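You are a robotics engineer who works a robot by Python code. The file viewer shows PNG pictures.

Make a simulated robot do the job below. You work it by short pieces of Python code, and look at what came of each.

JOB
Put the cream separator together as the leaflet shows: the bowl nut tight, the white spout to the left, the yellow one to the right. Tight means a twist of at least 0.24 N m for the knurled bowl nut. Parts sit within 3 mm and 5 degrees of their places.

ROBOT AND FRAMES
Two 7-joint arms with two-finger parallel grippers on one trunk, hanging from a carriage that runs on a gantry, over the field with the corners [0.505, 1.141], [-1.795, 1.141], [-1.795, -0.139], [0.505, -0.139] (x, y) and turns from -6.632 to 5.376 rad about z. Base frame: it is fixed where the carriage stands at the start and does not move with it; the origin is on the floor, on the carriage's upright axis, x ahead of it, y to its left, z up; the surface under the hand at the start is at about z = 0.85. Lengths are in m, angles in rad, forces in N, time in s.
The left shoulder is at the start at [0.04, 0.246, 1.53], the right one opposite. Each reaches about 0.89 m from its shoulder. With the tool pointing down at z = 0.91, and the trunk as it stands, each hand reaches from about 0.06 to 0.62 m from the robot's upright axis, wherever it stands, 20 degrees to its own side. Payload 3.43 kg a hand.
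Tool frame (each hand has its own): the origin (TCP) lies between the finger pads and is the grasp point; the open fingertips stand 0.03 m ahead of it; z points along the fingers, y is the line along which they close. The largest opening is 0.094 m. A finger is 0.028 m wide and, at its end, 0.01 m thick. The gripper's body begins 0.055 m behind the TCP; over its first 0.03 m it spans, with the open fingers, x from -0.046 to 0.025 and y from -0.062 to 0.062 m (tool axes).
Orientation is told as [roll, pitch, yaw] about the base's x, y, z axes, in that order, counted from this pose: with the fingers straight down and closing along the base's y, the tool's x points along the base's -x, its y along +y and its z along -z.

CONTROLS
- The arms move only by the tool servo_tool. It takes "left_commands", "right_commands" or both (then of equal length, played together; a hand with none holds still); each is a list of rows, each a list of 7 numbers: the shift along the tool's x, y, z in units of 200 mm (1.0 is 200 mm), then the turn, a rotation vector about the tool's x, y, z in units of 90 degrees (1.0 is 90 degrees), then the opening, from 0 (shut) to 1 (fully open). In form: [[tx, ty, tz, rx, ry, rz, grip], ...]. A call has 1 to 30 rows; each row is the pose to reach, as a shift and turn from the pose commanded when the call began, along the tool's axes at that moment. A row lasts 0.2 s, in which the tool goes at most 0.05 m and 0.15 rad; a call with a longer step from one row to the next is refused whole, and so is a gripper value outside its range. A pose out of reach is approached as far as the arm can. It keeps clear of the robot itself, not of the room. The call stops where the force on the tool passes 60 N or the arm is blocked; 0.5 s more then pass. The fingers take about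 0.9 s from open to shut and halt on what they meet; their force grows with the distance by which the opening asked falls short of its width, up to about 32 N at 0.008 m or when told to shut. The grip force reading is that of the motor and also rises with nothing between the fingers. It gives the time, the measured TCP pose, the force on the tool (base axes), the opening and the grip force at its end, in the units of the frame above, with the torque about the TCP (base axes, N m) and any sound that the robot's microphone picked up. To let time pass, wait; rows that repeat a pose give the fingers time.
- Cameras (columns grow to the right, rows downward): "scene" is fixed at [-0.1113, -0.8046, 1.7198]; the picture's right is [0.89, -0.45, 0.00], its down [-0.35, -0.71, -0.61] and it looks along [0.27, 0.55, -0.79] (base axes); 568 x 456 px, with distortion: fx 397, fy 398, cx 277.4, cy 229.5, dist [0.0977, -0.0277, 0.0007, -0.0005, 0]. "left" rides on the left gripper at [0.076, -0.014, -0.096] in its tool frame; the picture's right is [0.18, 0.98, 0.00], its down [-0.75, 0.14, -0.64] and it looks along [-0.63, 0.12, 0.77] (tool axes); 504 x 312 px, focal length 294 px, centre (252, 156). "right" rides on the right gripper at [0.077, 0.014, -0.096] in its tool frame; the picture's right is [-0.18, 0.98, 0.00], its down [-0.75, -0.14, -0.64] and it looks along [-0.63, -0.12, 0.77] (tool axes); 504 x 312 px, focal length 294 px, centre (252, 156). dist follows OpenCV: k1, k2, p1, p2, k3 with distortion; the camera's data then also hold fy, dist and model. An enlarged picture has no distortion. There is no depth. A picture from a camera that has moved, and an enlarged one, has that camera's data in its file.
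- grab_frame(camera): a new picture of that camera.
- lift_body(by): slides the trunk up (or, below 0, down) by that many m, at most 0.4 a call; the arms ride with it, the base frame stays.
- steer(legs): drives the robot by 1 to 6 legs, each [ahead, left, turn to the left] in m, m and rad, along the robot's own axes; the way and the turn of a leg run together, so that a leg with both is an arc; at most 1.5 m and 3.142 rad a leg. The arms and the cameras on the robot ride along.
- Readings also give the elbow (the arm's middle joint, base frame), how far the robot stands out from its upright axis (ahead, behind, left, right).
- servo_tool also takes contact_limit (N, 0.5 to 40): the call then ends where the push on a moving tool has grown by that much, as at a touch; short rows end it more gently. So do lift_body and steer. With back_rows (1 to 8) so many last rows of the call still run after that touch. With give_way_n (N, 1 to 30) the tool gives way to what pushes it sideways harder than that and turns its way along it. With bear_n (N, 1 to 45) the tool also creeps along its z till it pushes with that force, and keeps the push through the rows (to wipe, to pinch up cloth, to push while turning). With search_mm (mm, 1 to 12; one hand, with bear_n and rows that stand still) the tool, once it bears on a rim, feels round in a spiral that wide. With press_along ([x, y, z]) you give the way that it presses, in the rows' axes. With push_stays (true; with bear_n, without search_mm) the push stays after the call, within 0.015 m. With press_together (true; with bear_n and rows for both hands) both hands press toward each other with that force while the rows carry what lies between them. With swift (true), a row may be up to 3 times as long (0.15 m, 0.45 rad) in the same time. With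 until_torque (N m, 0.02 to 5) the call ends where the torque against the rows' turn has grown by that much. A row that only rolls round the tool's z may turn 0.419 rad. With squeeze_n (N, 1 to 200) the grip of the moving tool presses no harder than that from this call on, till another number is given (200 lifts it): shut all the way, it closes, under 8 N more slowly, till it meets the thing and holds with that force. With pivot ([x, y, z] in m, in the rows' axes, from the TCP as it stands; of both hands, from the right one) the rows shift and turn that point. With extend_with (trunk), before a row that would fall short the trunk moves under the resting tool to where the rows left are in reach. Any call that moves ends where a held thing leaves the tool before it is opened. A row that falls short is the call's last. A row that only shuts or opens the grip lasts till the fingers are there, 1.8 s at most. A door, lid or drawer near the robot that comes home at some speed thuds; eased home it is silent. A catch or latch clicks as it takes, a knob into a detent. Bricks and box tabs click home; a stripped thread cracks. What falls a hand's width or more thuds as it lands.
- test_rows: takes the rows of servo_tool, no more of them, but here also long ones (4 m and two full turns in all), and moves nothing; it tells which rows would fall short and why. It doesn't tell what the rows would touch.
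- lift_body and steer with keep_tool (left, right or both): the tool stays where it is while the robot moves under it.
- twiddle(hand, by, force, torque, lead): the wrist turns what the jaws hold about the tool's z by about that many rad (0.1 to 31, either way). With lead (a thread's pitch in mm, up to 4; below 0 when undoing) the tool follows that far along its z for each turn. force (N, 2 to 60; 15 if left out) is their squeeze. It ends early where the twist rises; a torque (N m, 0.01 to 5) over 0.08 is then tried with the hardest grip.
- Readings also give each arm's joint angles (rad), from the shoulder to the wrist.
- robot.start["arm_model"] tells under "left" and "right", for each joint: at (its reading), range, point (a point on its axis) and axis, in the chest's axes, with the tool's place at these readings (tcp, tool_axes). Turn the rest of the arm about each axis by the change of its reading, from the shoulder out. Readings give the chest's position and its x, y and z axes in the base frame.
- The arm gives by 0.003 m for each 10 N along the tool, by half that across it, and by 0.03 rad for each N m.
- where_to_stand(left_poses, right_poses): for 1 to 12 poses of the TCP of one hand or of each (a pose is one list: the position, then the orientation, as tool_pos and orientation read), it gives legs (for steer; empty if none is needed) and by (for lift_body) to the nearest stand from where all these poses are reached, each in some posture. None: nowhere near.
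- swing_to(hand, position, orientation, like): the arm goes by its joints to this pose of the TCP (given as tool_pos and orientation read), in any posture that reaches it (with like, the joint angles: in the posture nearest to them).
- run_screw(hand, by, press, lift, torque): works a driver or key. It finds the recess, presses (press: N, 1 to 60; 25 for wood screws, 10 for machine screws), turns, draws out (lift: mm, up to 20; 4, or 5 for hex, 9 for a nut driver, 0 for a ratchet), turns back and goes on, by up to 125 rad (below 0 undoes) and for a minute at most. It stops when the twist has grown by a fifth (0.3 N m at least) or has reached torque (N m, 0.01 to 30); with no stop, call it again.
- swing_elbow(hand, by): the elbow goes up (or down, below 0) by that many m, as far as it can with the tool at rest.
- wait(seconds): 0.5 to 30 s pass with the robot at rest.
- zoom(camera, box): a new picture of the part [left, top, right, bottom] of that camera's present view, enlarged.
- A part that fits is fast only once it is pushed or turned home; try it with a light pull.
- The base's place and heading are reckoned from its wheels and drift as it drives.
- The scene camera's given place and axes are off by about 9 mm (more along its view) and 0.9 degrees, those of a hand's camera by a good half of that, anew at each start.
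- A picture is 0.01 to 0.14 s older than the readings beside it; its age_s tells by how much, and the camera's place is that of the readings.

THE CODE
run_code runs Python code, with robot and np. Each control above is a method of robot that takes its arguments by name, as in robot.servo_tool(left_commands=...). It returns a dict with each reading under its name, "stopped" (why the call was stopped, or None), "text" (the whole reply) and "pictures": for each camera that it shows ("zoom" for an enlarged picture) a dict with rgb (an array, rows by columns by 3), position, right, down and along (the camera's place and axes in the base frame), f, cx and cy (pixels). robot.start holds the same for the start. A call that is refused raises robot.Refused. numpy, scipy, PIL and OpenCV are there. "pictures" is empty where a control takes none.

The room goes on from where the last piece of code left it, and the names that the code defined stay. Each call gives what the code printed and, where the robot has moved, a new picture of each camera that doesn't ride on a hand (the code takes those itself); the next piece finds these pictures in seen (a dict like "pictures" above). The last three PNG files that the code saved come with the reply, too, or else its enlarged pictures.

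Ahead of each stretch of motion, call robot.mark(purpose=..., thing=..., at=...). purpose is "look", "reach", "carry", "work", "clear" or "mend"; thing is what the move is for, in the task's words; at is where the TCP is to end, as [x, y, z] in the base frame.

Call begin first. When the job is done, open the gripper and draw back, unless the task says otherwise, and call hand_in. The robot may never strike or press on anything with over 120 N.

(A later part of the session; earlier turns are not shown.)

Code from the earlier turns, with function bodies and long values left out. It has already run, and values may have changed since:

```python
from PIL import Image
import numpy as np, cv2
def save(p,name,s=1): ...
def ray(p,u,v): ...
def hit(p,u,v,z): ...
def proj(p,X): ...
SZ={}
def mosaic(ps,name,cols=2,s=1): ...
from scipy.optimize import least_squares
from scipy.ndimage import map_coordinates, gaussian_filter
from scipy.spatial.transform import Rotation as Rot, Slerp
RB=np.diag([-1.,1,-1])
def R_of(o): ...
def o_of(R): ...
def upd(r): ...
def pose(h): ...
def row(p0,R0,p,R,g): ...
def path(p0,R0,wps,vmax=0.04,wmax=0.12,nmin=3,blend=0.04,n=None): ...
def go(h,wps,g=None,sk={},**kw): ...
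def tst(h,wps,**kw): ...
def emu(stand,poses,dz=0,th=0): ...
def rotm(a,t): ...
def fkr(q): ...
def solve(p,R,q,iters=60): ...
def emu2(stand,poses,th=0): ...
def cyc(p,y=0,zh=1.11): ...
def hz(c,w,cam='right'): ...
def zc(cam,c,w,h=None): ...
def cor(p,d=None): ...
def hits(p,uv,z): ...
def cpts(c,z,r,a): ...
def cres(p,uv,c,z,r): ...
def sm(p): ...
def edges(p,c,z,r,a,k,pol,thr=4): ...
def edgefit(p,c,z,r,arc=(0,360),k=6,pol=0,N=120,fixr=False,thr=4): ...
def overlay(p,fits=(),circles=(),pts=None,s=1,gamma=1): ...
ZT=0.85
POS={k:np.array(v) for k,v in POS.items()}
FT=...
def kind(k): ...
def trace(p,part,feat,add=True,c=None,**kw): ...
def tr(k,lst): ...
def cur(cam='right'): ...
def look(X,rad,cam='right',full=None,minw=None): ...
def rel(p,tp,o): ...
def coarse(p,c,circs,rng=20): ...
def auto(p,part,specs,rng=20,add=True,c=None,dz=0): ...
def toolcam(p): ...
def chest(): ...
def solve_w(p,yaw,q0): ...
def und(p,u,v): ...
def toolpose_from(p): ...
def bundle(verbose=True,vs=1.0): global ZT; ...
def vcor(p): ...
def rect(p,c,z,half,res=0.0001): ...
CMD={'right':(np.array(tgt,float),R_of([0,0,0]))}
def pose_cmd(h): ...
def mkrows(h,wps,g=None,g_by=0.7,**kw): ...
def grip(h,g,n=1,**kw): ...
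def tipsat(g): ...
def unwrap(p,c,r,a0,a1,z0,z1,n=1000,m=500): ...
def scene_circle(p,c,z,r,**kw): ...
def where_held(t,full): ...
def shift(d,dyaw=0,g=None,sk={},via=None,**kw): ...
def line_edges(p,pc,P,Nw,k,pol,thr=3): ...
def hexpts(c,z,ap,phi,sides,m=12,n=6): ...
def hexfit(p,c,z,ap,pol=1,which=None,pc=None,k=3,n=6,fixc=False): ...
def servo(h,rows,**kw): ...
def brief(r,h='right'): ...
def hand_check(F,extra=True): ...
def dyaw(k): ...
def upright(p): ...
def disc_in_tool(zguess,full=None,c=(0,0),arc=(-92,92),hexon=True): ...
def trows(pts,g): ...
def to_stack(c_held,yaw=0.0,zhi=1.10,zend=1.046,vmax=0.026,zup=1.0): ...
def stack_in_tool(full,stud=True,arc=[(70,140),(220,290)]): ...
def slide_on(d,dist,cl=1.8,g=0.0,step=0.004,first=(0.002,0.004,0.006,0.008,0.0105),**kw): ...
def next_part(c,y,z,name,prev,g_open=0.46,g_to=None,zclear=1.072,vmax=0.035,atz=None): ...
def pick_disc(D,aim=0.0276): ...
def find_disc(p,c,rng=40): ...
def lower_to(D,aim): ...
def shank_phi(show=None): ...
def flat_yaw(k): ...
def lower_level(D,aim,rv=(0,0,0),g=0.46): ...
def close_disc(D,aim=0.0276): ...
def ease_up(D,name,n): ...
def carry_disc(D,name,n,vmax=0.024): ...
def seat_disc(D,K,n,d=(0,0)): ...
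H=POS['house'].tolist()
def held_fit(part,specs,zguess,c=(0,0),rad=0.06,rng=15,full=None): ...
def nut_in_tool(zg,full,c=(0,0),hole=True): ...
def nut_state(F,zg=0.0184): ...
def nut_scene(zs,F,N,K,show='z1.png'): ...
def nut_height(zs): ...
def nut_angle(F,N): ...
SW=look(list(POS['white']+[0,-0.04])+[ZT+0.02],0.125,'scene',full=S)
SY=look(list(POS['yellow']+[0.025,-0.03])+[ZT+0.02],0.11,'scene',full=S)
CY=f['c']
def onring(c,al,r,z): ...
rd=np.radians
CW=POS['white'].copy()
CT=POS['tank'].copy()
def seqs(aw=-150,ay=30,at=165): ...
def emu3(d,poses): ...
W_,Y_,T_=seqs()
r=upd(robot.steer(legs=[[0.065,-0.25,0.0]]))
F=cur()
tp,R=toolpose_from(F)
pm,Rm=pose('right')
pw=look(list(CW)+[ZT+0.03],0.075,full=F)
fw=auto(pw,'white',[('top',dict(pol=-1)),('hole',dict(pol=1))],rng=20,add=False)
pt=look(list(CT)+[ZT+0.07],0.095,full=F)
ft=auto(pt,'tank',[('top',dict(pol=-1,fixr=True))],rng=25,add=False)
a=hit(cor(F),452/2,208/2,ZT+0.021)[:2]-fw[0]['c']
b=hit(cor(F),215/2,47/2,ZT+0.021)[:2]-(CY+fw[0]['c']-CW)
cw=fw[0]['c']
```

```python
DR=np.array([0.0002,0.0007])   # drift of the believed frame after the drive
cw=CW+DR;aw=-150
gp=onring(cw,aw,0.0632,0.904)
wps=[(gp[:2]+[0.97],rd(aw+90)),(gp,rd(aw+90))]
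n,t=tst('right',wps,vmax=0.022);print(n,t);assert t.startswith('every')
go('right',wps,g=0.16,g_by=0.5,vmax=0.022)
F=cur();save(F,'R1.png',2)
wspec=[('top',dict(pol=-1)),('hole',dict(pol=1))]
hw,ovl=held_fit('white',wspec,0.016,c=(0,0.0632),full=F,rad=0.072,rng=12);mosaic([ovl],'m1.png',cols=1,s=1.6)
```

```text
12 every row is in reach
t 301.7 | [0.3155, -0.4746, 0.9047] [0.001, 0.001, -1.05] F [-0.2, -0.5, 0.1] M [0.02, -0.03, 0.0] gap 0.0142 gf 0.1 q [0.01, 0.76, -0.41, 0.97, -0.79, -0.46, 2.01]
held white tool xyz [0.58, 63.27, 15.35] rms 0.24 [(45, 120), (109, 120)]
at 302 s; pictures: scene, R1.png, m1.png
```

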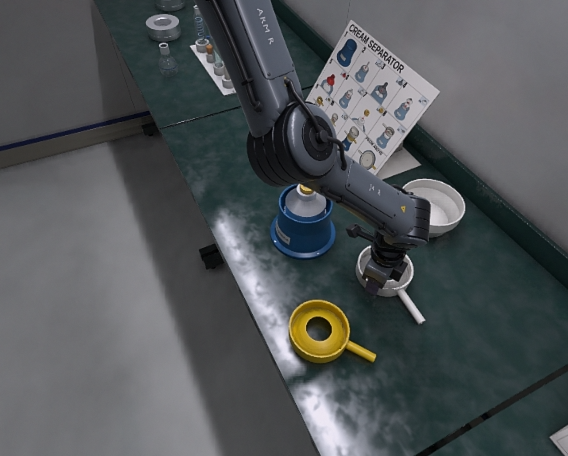

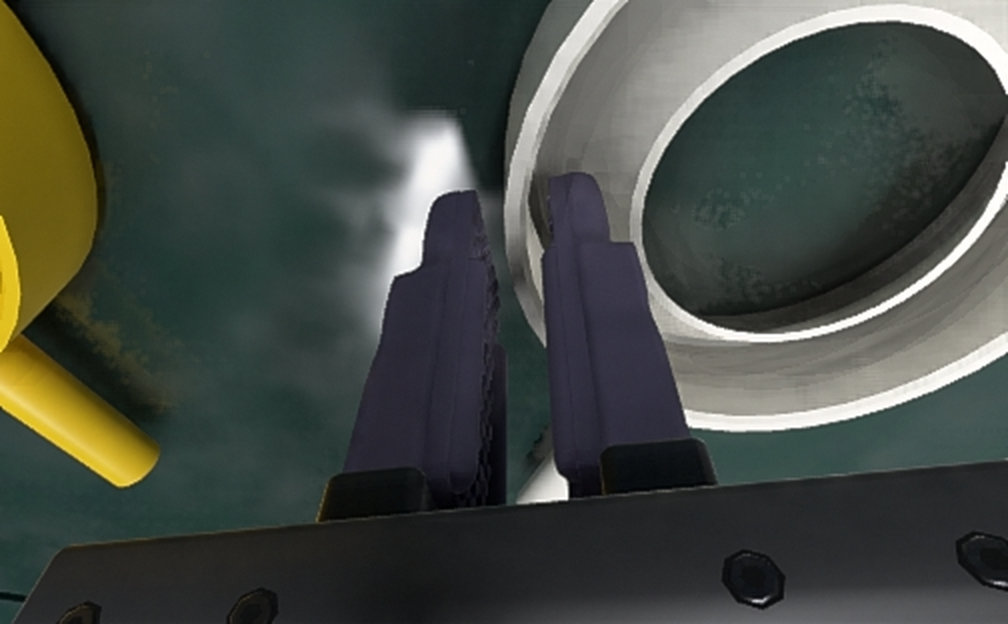

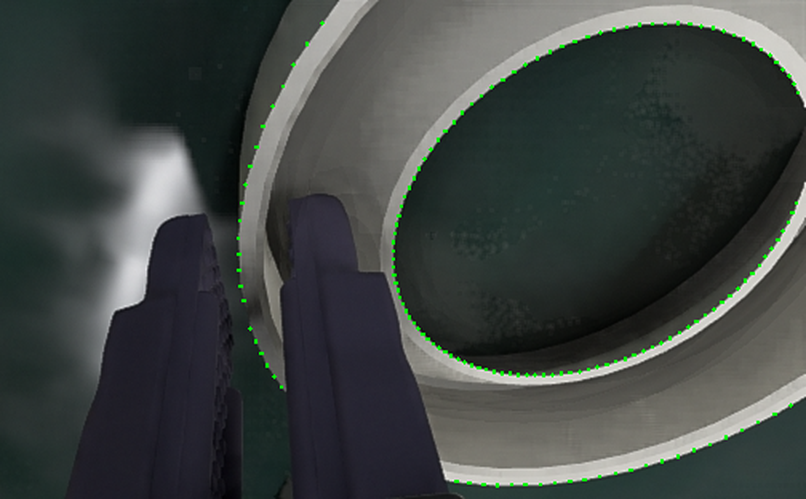

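```python
grip('right',0.0,squeeze_n=200)
F=cur()
def ring_pose(part,specs,guess,full,rad=0.072,rng=10):
    """5-dof pose of a ring in the upright tool frame; guess=(x,y,z) of first feature's centre"""
    tp,R=toolpose_from(full);q=upright(look(tp+R@RB@np.array(guess),rad,full=full));qc=cor(q)
    h0=FT[part+'.'+specs[0][0]][0]
    cs=[(FT[part+'.'+f][0]-h0,FT[part+'.'+f][1],kw.get('arc',(0,360)),kw.get('pol',0)) for f,kw in specs]
    c0=coarse(q,guess[:2],[(guess[2]+dz,r,arc,pol) for dz,r,arc,pol in cs],rng)
    fs=[edgefit(q,c0,guess[2]+dz,r,arc=arc,pol=pol,k=5,N=180) for dz,r,arc,pol in cs]
    def res(x,tilt=True):
        Q=Rot.from_rotvec([x[3]-1,x[4]-1,0]).as_matrix() if tilt else np.eye(3);o=x[:3]-1
        p=dict(qc);p['position']=Q.T@(qc['position']-o)
        for k in('right','down','along'):p[k]=Q.T@qc[k]
        return np.concatenate([cres(p,f['uv'],np.zeros(2),cc[0],cc[1]) for f,cc in zip(fs,cs) if f])
    s=least_squares(res,np.r_[c0,guess[2],0,0]+1,loss='soft_l1',xtol=1e-12);x=s.x-1
    print(part,'centre',(x[:3]*1000).round(2).tolist(),'tilt(x,y) mrad',(x[3:]*1000).round(1).tolist(),'rms',np.sqrt((s.fun**2).mean()).round(2),[(f['n'],f['N']) for f in fs if f])
    return x,overlay(q,fs)
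xw,ovl=ring_pose('white',wspec,(-0.0006,0.0633,-0.0154),F);mosaic([ovl],'m1.png',cols=1,s=1.6)
tp,R=toolpose_from(F);print(tp.round(4),o_of(R).round(4))
S=cur('scene');SW2=look(list(POS['white']+[0,-0.04])+[ZT+0.02],0.125,'scene',full=S);save(SW2,'z1.png',1.3)
```

```text
t 302.4 | [0.3157, -0.4742, 0.9046] [0.003, 0.001, -1.049] F [0.0, -0.4, 0.3] M [0.0, -0.01, 0.05] gap 0.004 gf 32.2 q [0.01, 0.76, -0.41, 0.97, -0.79, -0.46, 2.01]
white centre [-0.93, 63.08, -15.15] tilt(x,y) mrad [-3.3, -1.1] rms 0.24 [(62, 180), (163, 180)]
[ 0.3162 -0.4734  0.9033] [ 0.0035  0.0011 -1.0479]
at 302 s; pictures: scene, m1.png, z1.png
```

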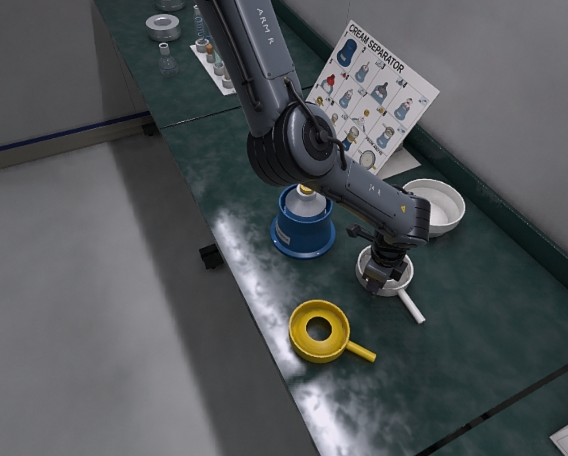

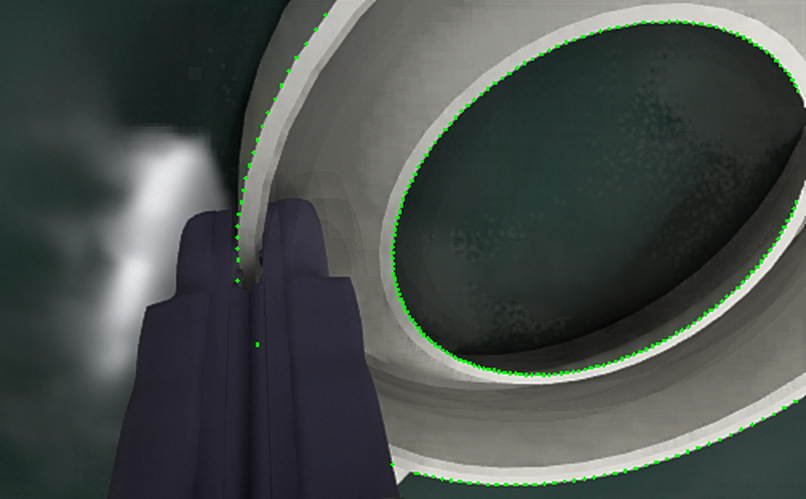

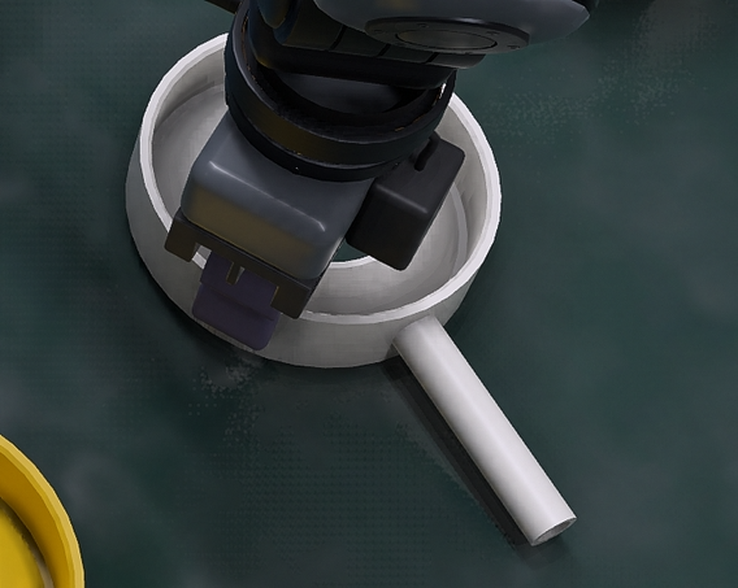

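```python
HH=POS['house']+DR
p0,R0=CMD['right'];y0=o_of(R0)[2];y1=y0+rd(90-(-92.3))
def tcp_for(c_local,yaw,centre=None): return (HH if centre is None else centre)-Rot.from_euler('z',yaw).as_matrix()[:2,:2]@np.array(c_local[:2])
pf=tcp_for(xw,y1);print(pf,y1)
wps=[(list(p0[:2])+[0.965],y0),([p0[0],p0[1]+0.03,1.10],y0+rd(68)),(list(pf)+[1.103],y1)]
n,t=tst('right',wps,vmax=0.035,wmax=0.138);print(n,t);assert t.startswith('every')
robot.mark(purpose='carry',thing='white spout',at=list(pf)+[1.022])
r=go('right',wps,vmax=0.035,wmax=0.138)
F=cur();save(F,'R1.png',2)
xw,ovl=ring_pose('white',wspec,xw[:3],F)
```

```text
[ 0.30480472 -0.20887245] 2.1345376751890655
28 right hand would fall short: row 27, 28 (row 27: joint 5, 7 at its end (1 is at the shoulder); short by 0.005 m and 3.526 rad; another posture of the arm reaches the last pose; with extend_with the robot looks for a place from which the rows are in reach)
Traceback (most recent call last):
  File "code112", line 7, in <module>
    n,t=tst('right',wps,vmax=0.035,wmax=0.138);print(n,t);assert t.startswith('every')
                                                                 ~~~~~~~~~~~~^^^^^^^^^
AssertionError
at 302 s; pictures: scene
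```

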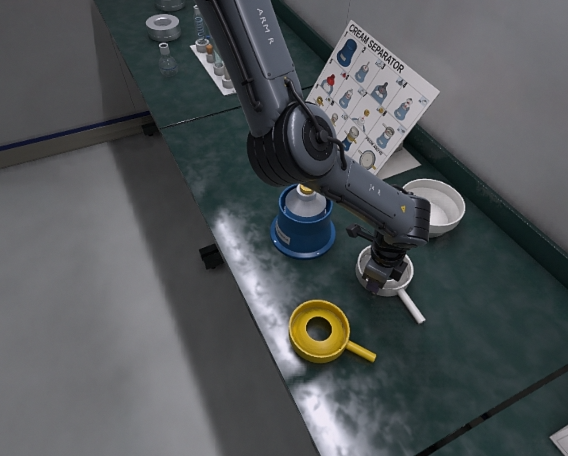

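```python
_mk=mkrows
def mkrows(h,wps,g=None,g_by=0.7,**kw):
    rows=_mk(h,wps,g,g_by,**kw);prev=np.zeros(3)
    for r_ in rows:
        v=np.array(r_[3:6]);n=np.linalg.norm(v)
        if n>1e-6:
            alt=v*(1-4/n)
            if np.linalg.norm(alt-prev)<np.linalg.norm(v-prev): v=alt
        r_[3:6]=list(v);prev=v
    return rows
n,t=tst('right',wps,vmax=0.035,wmax=0.138);print(n,t);assert t.startswith('every')
robot.mark(purpose='carry',thing='white spout',at=list(pf)+[1.022])
r=go('right',wps,vmax=0.035,wmax=0.138)
F=cur();save(F,'R1.png',2)
xw,ovl=ring_pose('white',wspec,xw[:3],F)
```

```text
28 every row is in reach
t 308.3 | [0.3076, -0.2088, 1.1024] [-0.005, 0.004, 2.134] F [-0.4, -0.7, -0.9] M [0.02, -0.03, 0.03] gap 0.0037 gf 31.9 q [0.6, 0.95, -1.27, 2.05, -1.3, -0.7, 0.34]
white centre [-0.91, 63.09, -15.28] tilt(x,y) mrad [-6.2, 0.2] rms 0.3 [(55, 180), (163, 180)]
at 308 s; pictures: scene, R1.png
```

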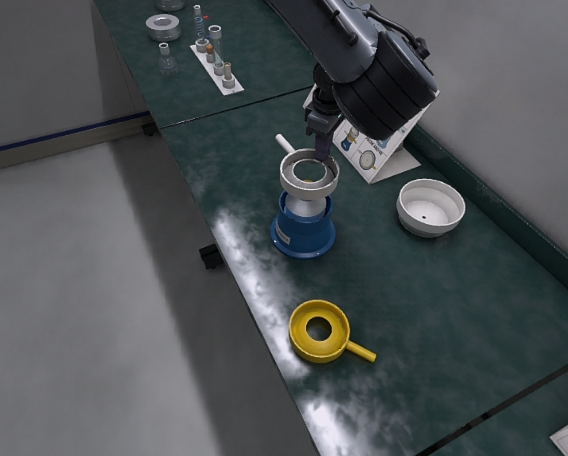

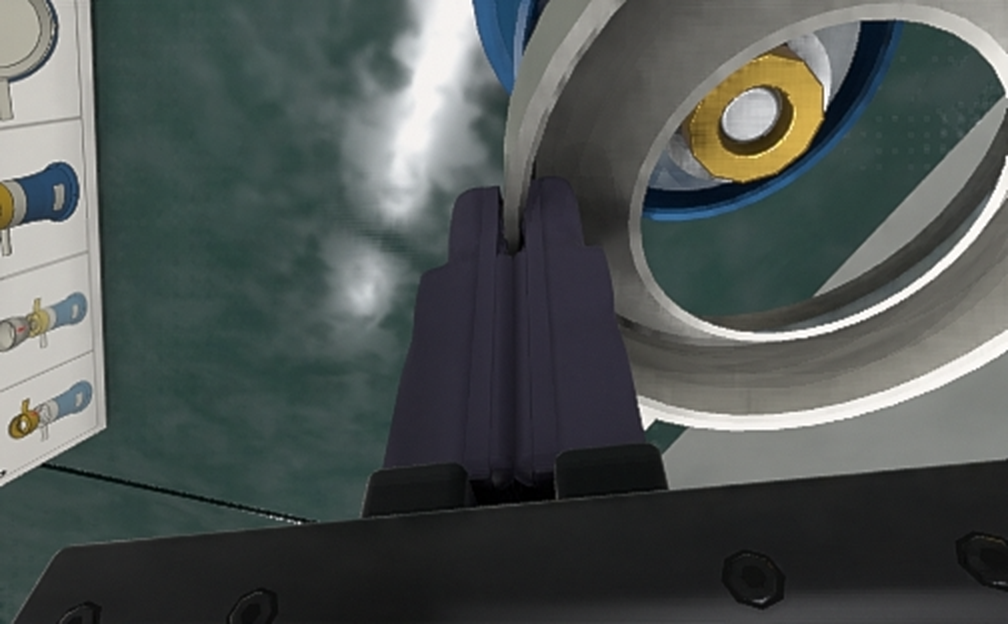

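```python
def tube_dir(p,c,z,guess,r0=0.078,r1=0.14,rad=0.009,k=7):
    """direction of a level tube from its two outlines"""
    pc=cor(p);ang=rd(guess);off=0
    for it in range(3):
        u=np.array([np.cos(ang),np.sin(ang),0]);nrm=np.array([-u[1],u[0],0])
        s=np.linspace(r0,r1,25);P=np.r_[c,z]+np.outer(s,u)+off*nrm
        v=P-pc['position'];w=np.cross(u,v);w/=np.linalg.norm(w,axis=1)[:,None];w*=np.sign(w@nrm)[:,None]
        es=[]
        for sg in(1,-1):
            uv,ok,gm=line_edges(p,pc,P+sg*rad*w,np.tile(sg*nrm[:2],(25,1)),k if it else 2*k,0);es.append((uv,ok))
        ok=es[0][1]&es[1][1];mid=(es[0][0]+es[1][0])[ok]/2;Q=hits(pc,mid,z)[:,:2]-c
        a=Q@u[:2];b=Q@nrm[:2];fit=least_squares(lambda x:(b-x[0]*a-x[1])*1e3,[1e-3,1e-4],loss='cauchy',f_scale=0.3).x
        rad_dir=np.degrees(ang+np.median(np.arctan2(b,a)));ang+=np.arctan(fit[0]);off=fit[1]
    print('tube direction: parallel',round(np.degrees(ang),2),'radial',round(rad_dir,2),'n',ok.sum())
    return np.degrees(ang),rad_dir,dict(uv=np.r_[es[0][0][ok],es[1][0][ok]])
def ring_scene(part,ztop,guess_dir,c=None,r1=0.14,arcs=(0,360),show='z1.png',hole=True):
    S=cur('scene');c=POS['house'] if c is None else c
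    p=look(list(c+0.035*np.array([np.cos(rd(guess_dir)),np.sin(rd(guess_dir))]))+[ztop-0.015],0.115,'scene',full=S)
    cs=[(ztop,FT[part+'.top'][1],arcs,-1)]
    if hole: cs.append((ztop+FT[part+'.hole'][0]-FT[part+'.top'][0],FT[part+'.hole'][1],(0,360),0))
    c0=coarse(p,c,cs,12);fs=[edgefit(p,c0,z,r,arc=a,pol=pol,k=3) for z,r,a,pol in cs]
    for f in fs: print(part,'centre - axis',((f['c']-POS['house'])*1000).round(2),'r',round(f['r']*1000,2),f['n'])
    ex=[]
    if part!='tank': ex=[tube_dir(p,fs[0]['c'],ztop-0.016,guess_dir,r1=r1)[2]]
    if show: Image.fromarray(overlay(p,fs+ex,s=1.8)).save(show)
    return fs[0]['c']-POS['house']
tp,R=toolpose_from(F);pm,_=pose('right')
e=ring_scene('white',(tp[2]+pm[2])/2+xw[2],90)
# housing direction from its bolts, with the calibrated scene camera
for uv in((147,330),(360,390)):
    P=hit(cor(SZ['house']),*uv,ZT+0.011)[:2]-POS['house'];print(np.linalg.norm(P).round(4),np.degrees(np.arctan2(P[1],P[0])).round(1))
print(CMD['right'][0].round(4),tp.round(4),o_of(R).round(4))
```

```text
white centre - axis [1.41 0.16] r 66.21 108
white centre - axis [1.56 0.28] r 36.53 120
tube direction: parallel 93.81 radial 92.15 n 25
0.083 179.4
0.0829 -89.9
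[ 0.3048 -0.2089  1.103 ] [ 0.3073 -0.21    1.1033] [-4.500e-03  3.000e-04  2.137e+00]
at 308 s; pictures: z1.png
```

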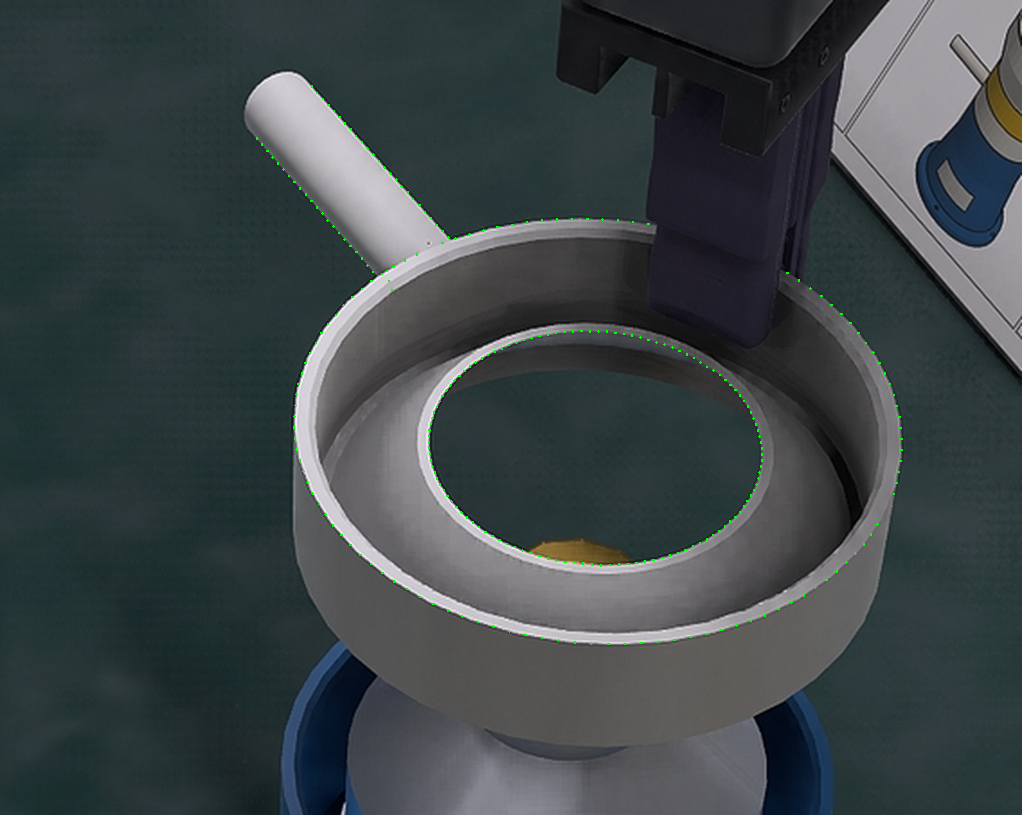

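```python
y1=y1-rd(1.5);pf=tcp_for(xw,y1)
r=go('right',[(list(pf)+[1.036],y1)],vmax=0.014)
F=cur();save(F,'R1.png',2)
tp,R=toolpose_from(F);pm,_=pose('right')
def nut_by_hand(F):
    tp,R=toolpose_from(F);U=RB@R.T;X=np.r_[HH,1.0349];u=U@(X-tp)
    p=upright(look(X,0.03,full=F));c0=coarse(p,u[:2],[(u[2],0.0097,(0,360),1)],30)
    f=edgefit(p,c0,u[2],0.0097,pol=1,k=4);print('nut in tool',(f['c']*1000).round(2),round(f['r']*1000,2),f['n'],'pred',(u*1000).round(1));return f['c'],overlay(p,[f])
xw,ovl=ring_pose('white',wspec,xw[:3],F)
cn,ovn=nut_by_hand(F)
print('ring - nut (world mm)',((R@RB)[:2,:2]@(xw[:2]-cn)*1000).round(2))
e=ring_scene('white',(tp[2]+pm[2])/2+xw[2],90);print(CMD['right'][0].round(4),tp.round(4),o_of(R).round(4))
```

```text
t 310.2 | [0.3067, -0.2096, 1.0363] [-0.006, 0.001, 2.106] F [0.1, -0.2, -0.8] M [0.01, 0.0, 0.0] gap 0.0037 gf 31.8 q [0.51, 0.9, -1.31, 1.85, -1.06, -0.74, 0.13]
white centre [-0.93, 63.11, -15.33] tilt(x,y) mrad [-6.8, -0.4] rms 0.3 [(55, 180), (132, 180)]
nut in tool [-1.86 65.08] 10.11 107 pred [-2.4 64.3 -2.5]
ring - nut (world mm) [1.22 1.81]
white centre - axis [-0.32  1.53] r 66.13 111
white centre - axis [-0.2   1.61] r 36.49 118
tube direction: parallel 91.73 radial 90.43 n 24
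[ 0.3057 -0.2103  1.036 ] [ 0.3059 -0.2084  1.0376] [-3.4000e-03  8.0000e-04  2.1086e+00]
at 310 s; pictures: scene, R1.png, z1.png
```

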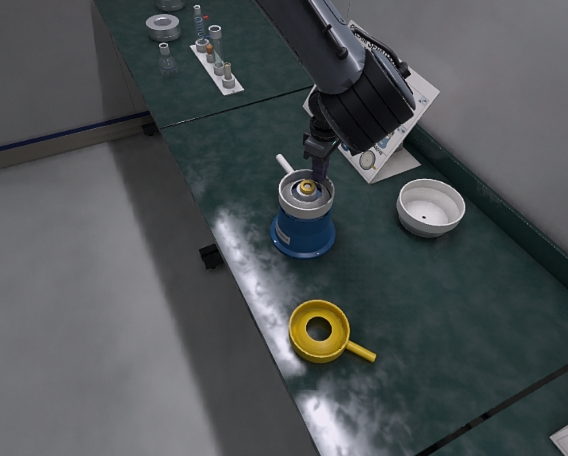

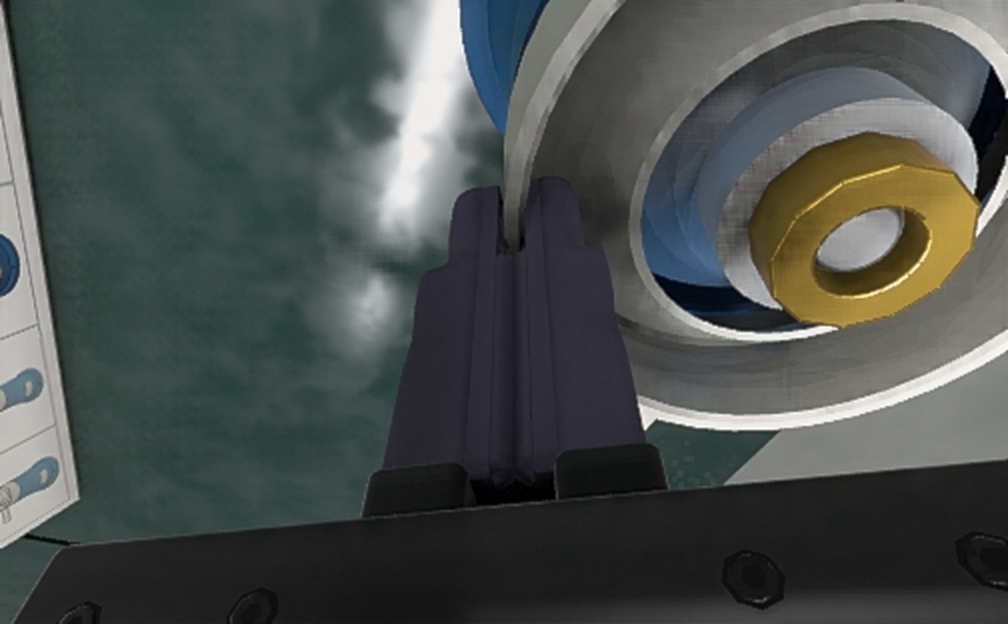

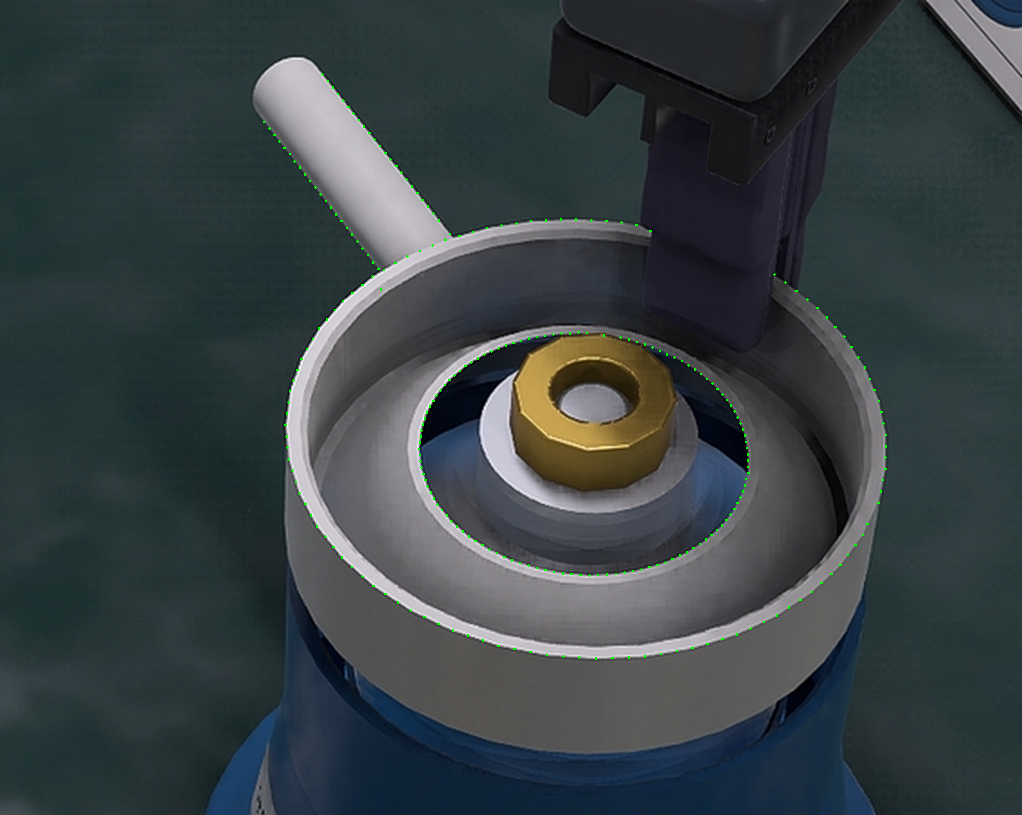

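```python
def wrows(pts,g):
    R0=CMD['right'][1]
    return [list(R0.T@np.array(p)/0.2)+[0,0,0,g] for p in pts]
zs_=[0.001,0.0025,0.004,0.0055,0.007,0.0085,0.010,0.0115,0.013,0.0142,0.0152,0.0162,0.0172,0.0182]
r=servo('right',wrows([(0,-0.0003,-z) for z in zs_],0.0),contact_limit=3)
F=cur();tp,R=toolpose_from(F);pm,_=pose('right')
xw,ovl=ring_pose('white',wspec,xw[:3],F);zt=(tp[2]+pm[2])/2+xw[2];print('ring top',round(zt,4),'above housing rim',round(zt-ZT-FT['house.out'][0],4))
e=ring_scene('white',zt,90);print(CMD['right'][0].round(4),tp.round(4),o_of(R).round(4))
```

```text
t 313.1 | [0.308, -0.21, 1.0238] [-0.002, 0.002, 2.105] F [0.7, 0.6, 0.6] M [0.01, 0.09, 0.0] gap 0.0037 gf 32.1 q [0.5, 0.88, -1.32, 1.81, -1.02, -0.73, 0.09]
    ["stopped in row 12 (right hand): the force on the tool changed by as much as was asked; the commanded pose now lies on the row's line, as far along as the tool got"]
white centre [-0.95, 63.04, -14.93] tilt(x,y) mrad [-1.8, -1.0] rms 0.37 [(58, 180), (113, 180)]
ring top 1.0089 above housing rim 0.0327
white centre - axis [0.31 0.15] r 65.95 109
white centre - axis [0.34 0.15] r 36.4 96
tube direction: parallel 91.87 radial 90.65 n 25
[ 0.3057 -0.2106  1.0238] [ 0.3075 -0.2102  1.0239] [-1.4000e-03 -1.1000e-03  2.1082e+00]
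at 313 s; pictures: scene, z1.png
```

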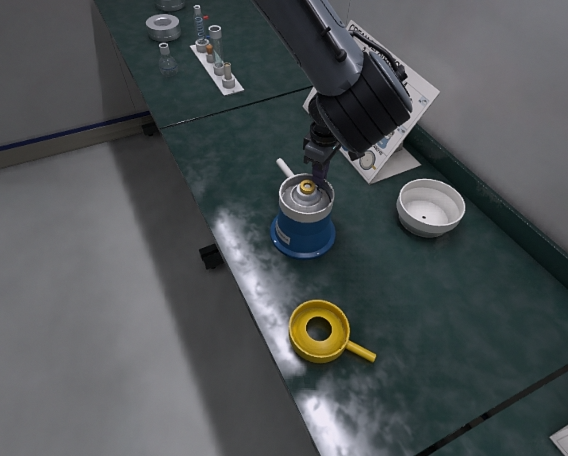

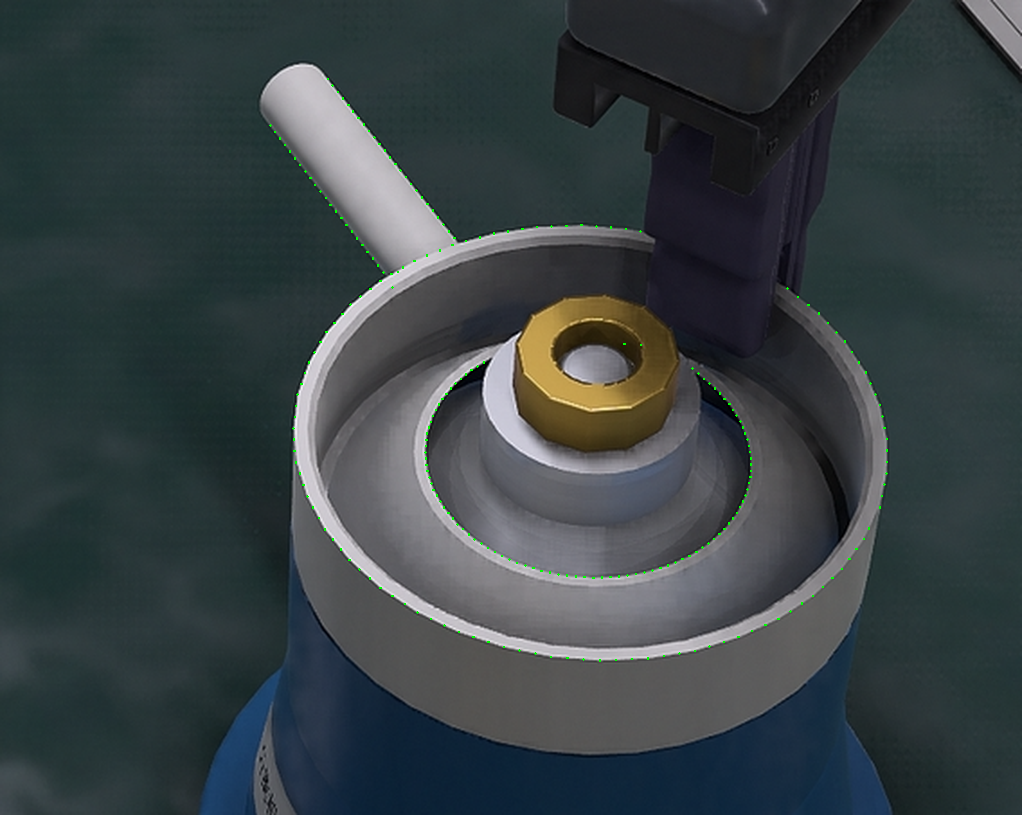

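```python
def seam(zguess,r=0.066,arc=(-75,75),c=None,k=6,S=None):
    S=S or cur('scene');c=POS['house'] if c is None else c
    p=look(list(c)+[zguess],0.075,'scene',full=S);pc=cor(p);a0=np.arctan2(*(pc['position'][:2]-c)[::-1])
    a=a0+np.radians(np.arange(arc[0],arc[1]+1,2.));uv=edges(p,c,zguess,r,a,k,0)
    zz=[];aa=[]
    for u,v in uv:
        d=ray(pc,u,v);o=pc['position'][:2]-c;A=d[:2]@d[:2];B=2*o@d[:2];C=o@o-r*r;disc=B*B-4*A*C
        if disc>0:
            t=(-B-np.sqrt(disc))/(2*A);X=pc['position']+t*d;zz.append(X[2]);aa.append(np.degrees(np.arctan2(X[1]-c[1],X[0]-c[0])-a0+np.pi)%360-180)
    zz=np.array(zz);aa=np.array(aa)
    print('seam z by sector',[round(float(np.median(zz[(aa>lo)&(aa<lo+30)])),4) for lo in(-60,-30,0,30) if ((aa>lo)&(aa<lo+30)).any()])
    return p,dict(uv=uv)
p_,f_=seam(0.9764);print('housing rim',round(ZT+FT['house.out'][0],4))
p2,f2=seam(1.0085,k=3)
S=cur('scene');a=look([0.2518-0.055,-0.2441+0.03,0.98],0.015,'scene',full=S,minw=40);b=look([0.2518+0.05,-0.2441-0.04,0.98],0.015,'scene',full=S,minw=40)
mosaic([overlay(p_,[f_]),overlay(a,gamma=0.6),overlay(b,gamma=0.6)],'m1.png',cols=3,s=0.9)
```

```text
seam z by sector [0.9778, 0.9775, 0.9773, 0.9772]
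housing rim 0.9762
seam z by sector [1.0096, 1.0095, 1.0093, 1.0092]
at 313 s; pictures: m1.png
```

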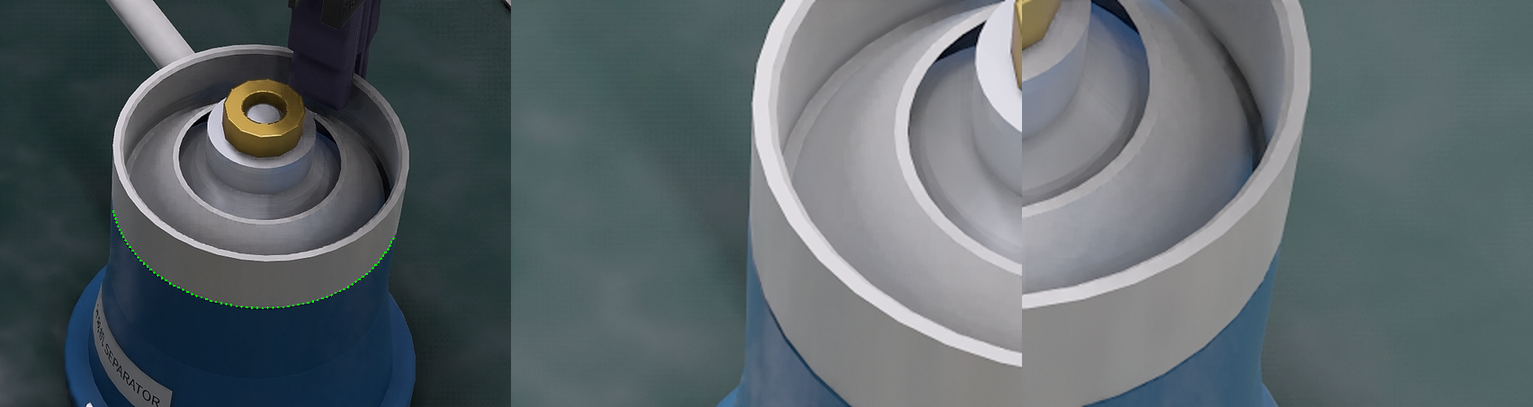

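```python
DIRY=-53.5;ay=30;cy=CY+DR
p0,R0=CMD['right'];y0=o_of(R0)[2];gp=onring(cy,ay,0.0632,0.904)
wps=[(list(p0[:2])+[1.075],y0),([0.255,-0.37,1.07],rd(ay+90)),(gp[:2]+[0.99],rd(ay+90)),(gp,rd(ay+90))]
n,t=tst('right',wps,vmax=0.03,blend=0.03);print(n,t);assert t.startswith('every')
robot.mark(purpose='clear',thing='white spout',at=list(p0[:2])+[1.075])
grip('right',0.13)
robot.mark(purpose='reach',thing='yellow spout',at=gp)
go('right',wps,g=0.17,g_by=0.5,vmax=0.03,blend=0.03)
F=cur();save(F,'R1.png',2)
yspec=[('top',dict(pol=-1)),('hole',dict(pol=1))]
xy,ovl=ring_pose('yellow',yspec,(0,0.0632,-0.0155),F,rng=20)
p_,f_=seam(0.9764);e=ring_scene('white',1.0084,90)
```

```text
19 every row is in reach
t 313.8 | [0.3068, -0.2106, 1.0233] [-0.002, 0.002, 2.105] F [-0.4, -0.8, -0.4] M [-0.01, 0.02, 0.02] gap 0.0117 gf 0.1 q [0.5, 0.88, -1.32, 1.81, -1.02, -0.74, 0.09]
t 318.0 | [0.2009, -0.4781, 0.9037] [-0.002, 0.001, 2.095] F [0.4, -0.2, 0.8] M [-0.05, 0.02, 0.0] gap 0.0159 gf 0.1 q [0.21, 1.12, -1.44, 1.29, -0.34, -0.17, -0.53]
yellow centre [-0.97, 63.78, -15.41] tilt(x,y) mrad [-1.4, -1.7] rms 0.44 [(68, 180), (180, 180)]
seam z by sector [0.9757, 0.9765, 0.9771, 0.9782]
white centre - axis [-0.62  0.82] r 66.0 93
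white centre - axis [-0.61  0.8 ] r 36.41 96
tube direction: parallel 91.82 radial 90.44 n 25
at 318 s; pictures: scene, R1.png, z1.png
```

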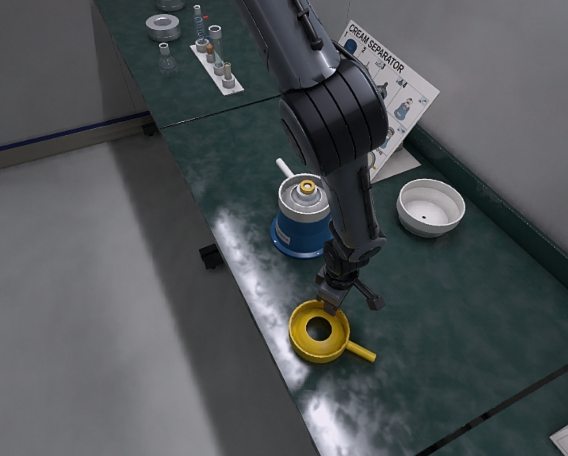

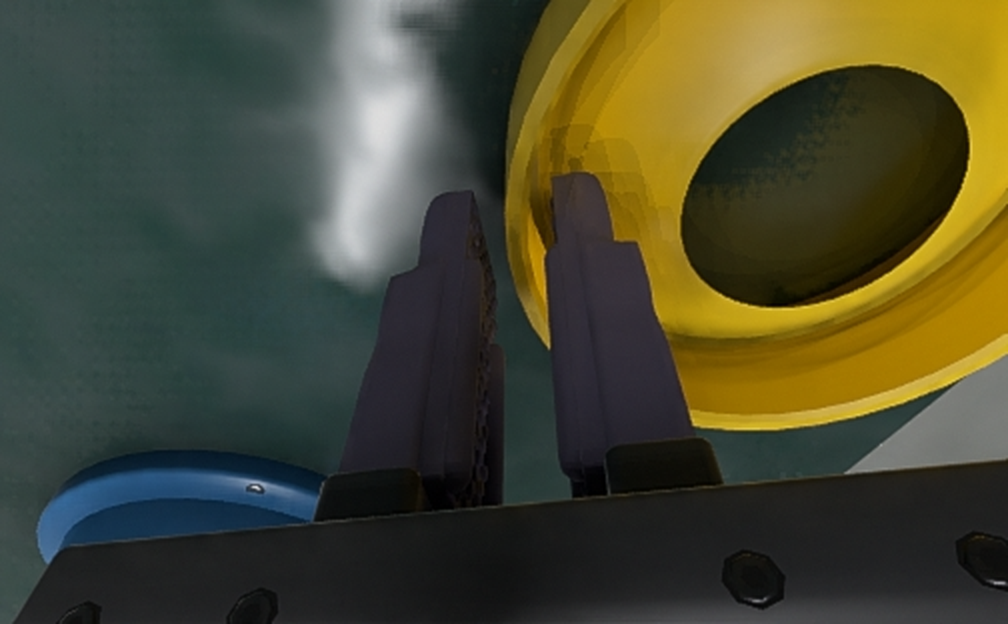

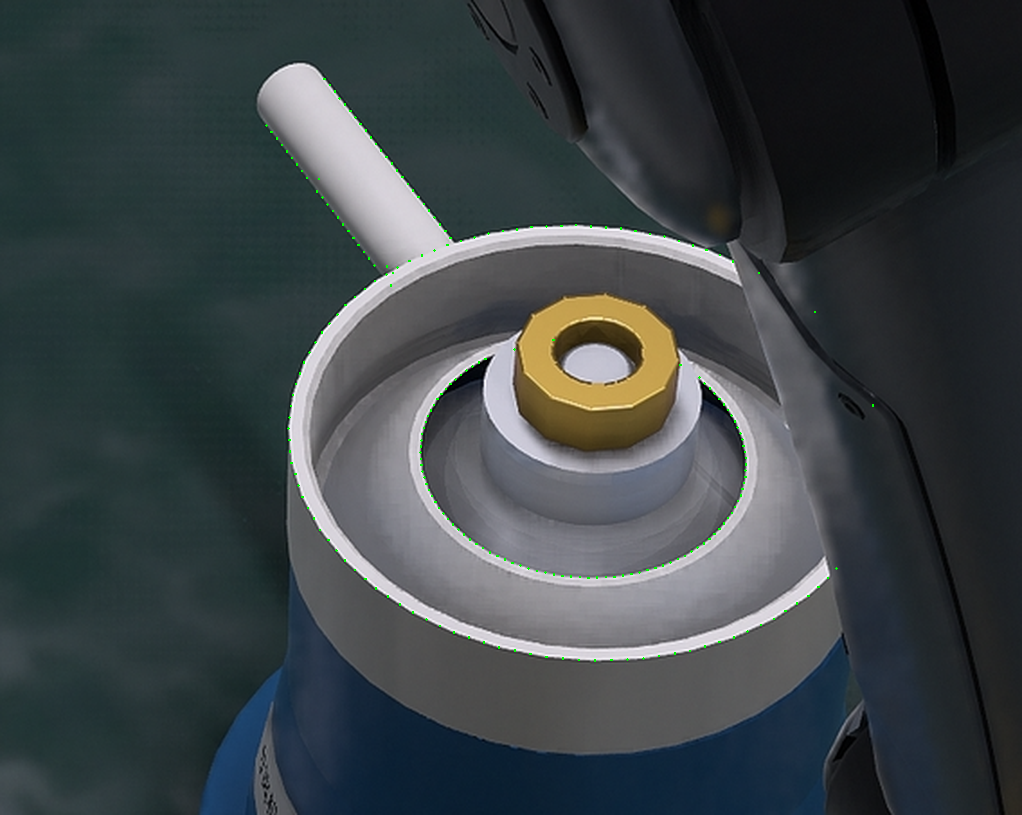

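```python
print(xy, yspec, CMD['right'])
F=cur(); save(F,'a.png',2)
```

```text
[-0.00096669  0.06377826 -0.01541289 -0.00138384 -0.00167587] [('top', {'pol': -1}), ('hole', {'pol': 1})] (array([ 0.19968532, -0.47842028,  0.904     ]), array([[ 0.5      , -0.8660254,  0.       ],
       [-0.8660254, -0.5      ,  0.       ],
       [ 0.       ,  0.       , -1.       ]]))
at 318 s; pictures: a.png
```

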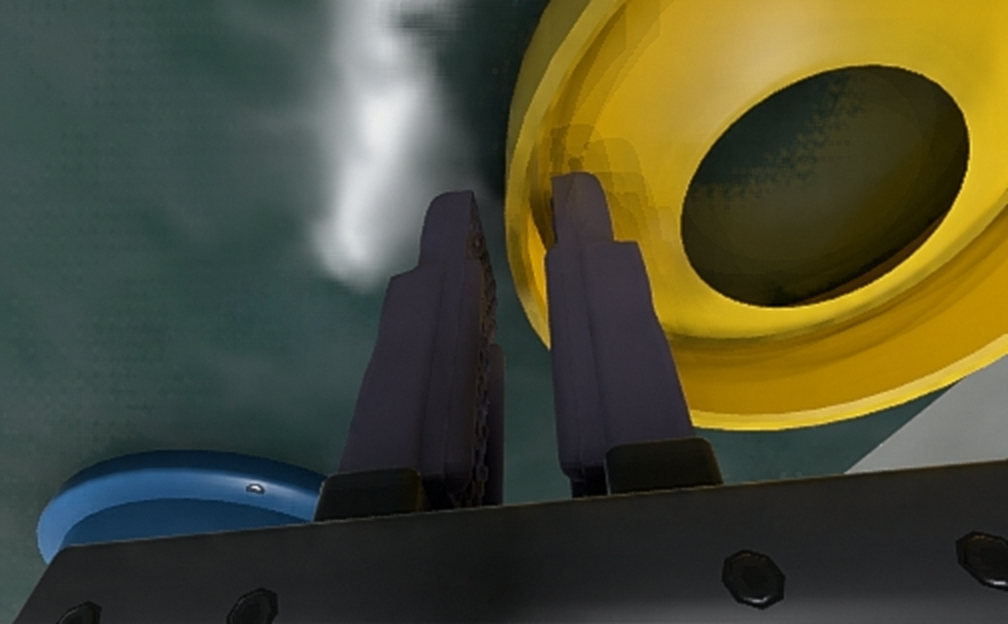

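```python
robot.mark(purpose='reach',thing='yellow spout',at=[0.2,-0.478,0.904])
r=grip('right',0.0,squeeze_n=200)
print(r['text'] if isinstance(r,dict) else r)
F=cur(); xy2,ov=ring_pose('yellow',yspec,xy[:3],F)
Image.fromarray(ov).save('b.png')
print(pose('right'))
S=cur('scene'); save(S,'a.png',2)
```

```text
t 318.8 | [0.2007, -0.4784, 0.9038] [0.0, 0.001, 2.095] F [-0.5, -0.9, -0.1] M [-0.02, 0.02, -0.01] gap 0.0047 gf 32.0 q [0.21, 1.13, -1.44, 1.29, -0.34, -0.17, -0.53]
clock: 318.8
left_tool_pos: [0.5868, 0.3638, 1.3643]
left_orientation: [-0.023, -0.718, 0.423]
left_force: [0.3, 0.5, 0.5]
left_mean force: [-0.12, 0.06, 0.1]
left_moment: [0.01, 0.0, -0.05]
left_finger_gap: 0.0938
left_grasp_force: 0.0
left_joint angles: [0.29, 0.391, -0.218, 2.03, 0.422, -1.641, 0.253]
left_elbow: [0.183, 0.4, 1.3152]
right_tool_pos: [0.2007, -0.4784, 0.9038]
right_orientation: [0.0, 0.001, 2.095]
right_force: [-0.5, -0.9, -0.1]
right_mean force: [-0.21, 0.11, 0.19]
right_moment: [-0.02, 0.02, -0.01]
right_finger_gap: 0.0047
right_grasp_force: 32.0
right_joint angles: [0.213, 1.126, -1.435, 1.288, -0.34, -0.171, -0.527]
right_elbow: [0.1044, -0.5056, 1.4383]
right joints allow a turn about the tool's z of: [6.283, -2.967]
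trunk travel left (down, up): [-0.761, 0.02]
robot x, y, heading: [0.0226, 0.0395, -0.0]
stands out: [0.613, 0.094, 0.442, 0.611]
chest position: [0.0232, 0.0347, 1.6079]
chest axes: [[1.0, 0.0005, 0.0], [-0.0005, 1.0, 0.0], [0.0, 0.0, 1.0]]
yellow centre [0.33, 63.33, -15.83] tilt(x,y) mrad [-1.4, -4.2] rms 0.44 [(65, 180), (180, 180)]
(array([ 0.2007, -0.4784,  0.9038]), array([[ 5.00523515e-01, -8.65722797e-01,  5.00523682e-04],
       [-8.65722364e-01, -5.00523765e-01, -8.65722652e-04],
       [ 9.99999833e-04,  0.00000000e+00, -9.99999500e-01]]))
at 319 s; pictures: scene, b.png, a.png
```

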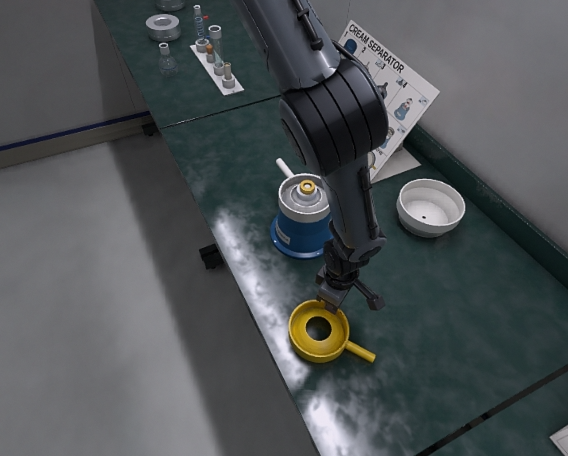

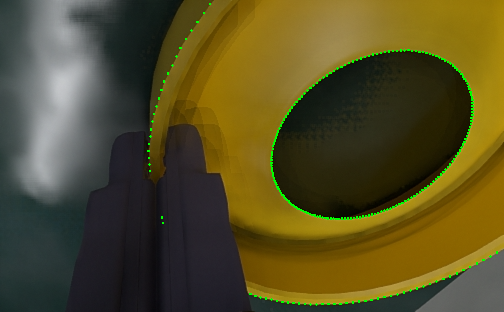

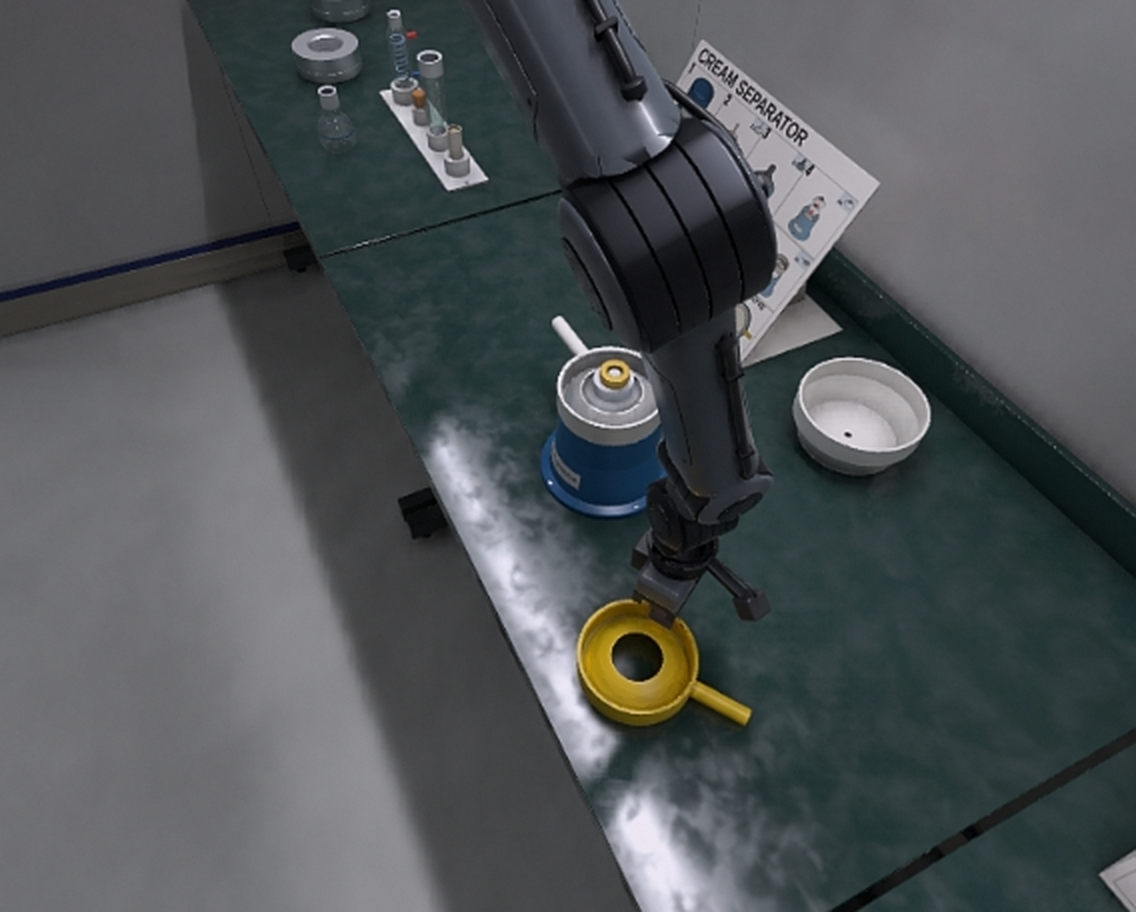

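```python
tp,R=pose('right')
cy=(tp+R@RB@xy2[:3]); print('ring centre',cy)
d=ring_scene('yellow',0.888,-53.5,c=cy[:2],r1=0.122,show='a.png')
print(d+POS['house'])
```

```text
ring centre [ 0.1457192  -0.5098248   0.88796924]
yellow centre - axis [-107.38 -265.67] r 66.0 111
yellow centre - axis [-107.4  -265.69] r 28.38 120
tube direction: parallel -56.17 radial -55.0 n 25
[ 0.14439959 -0.50974042]
at 319 s; pictures: a.png
```

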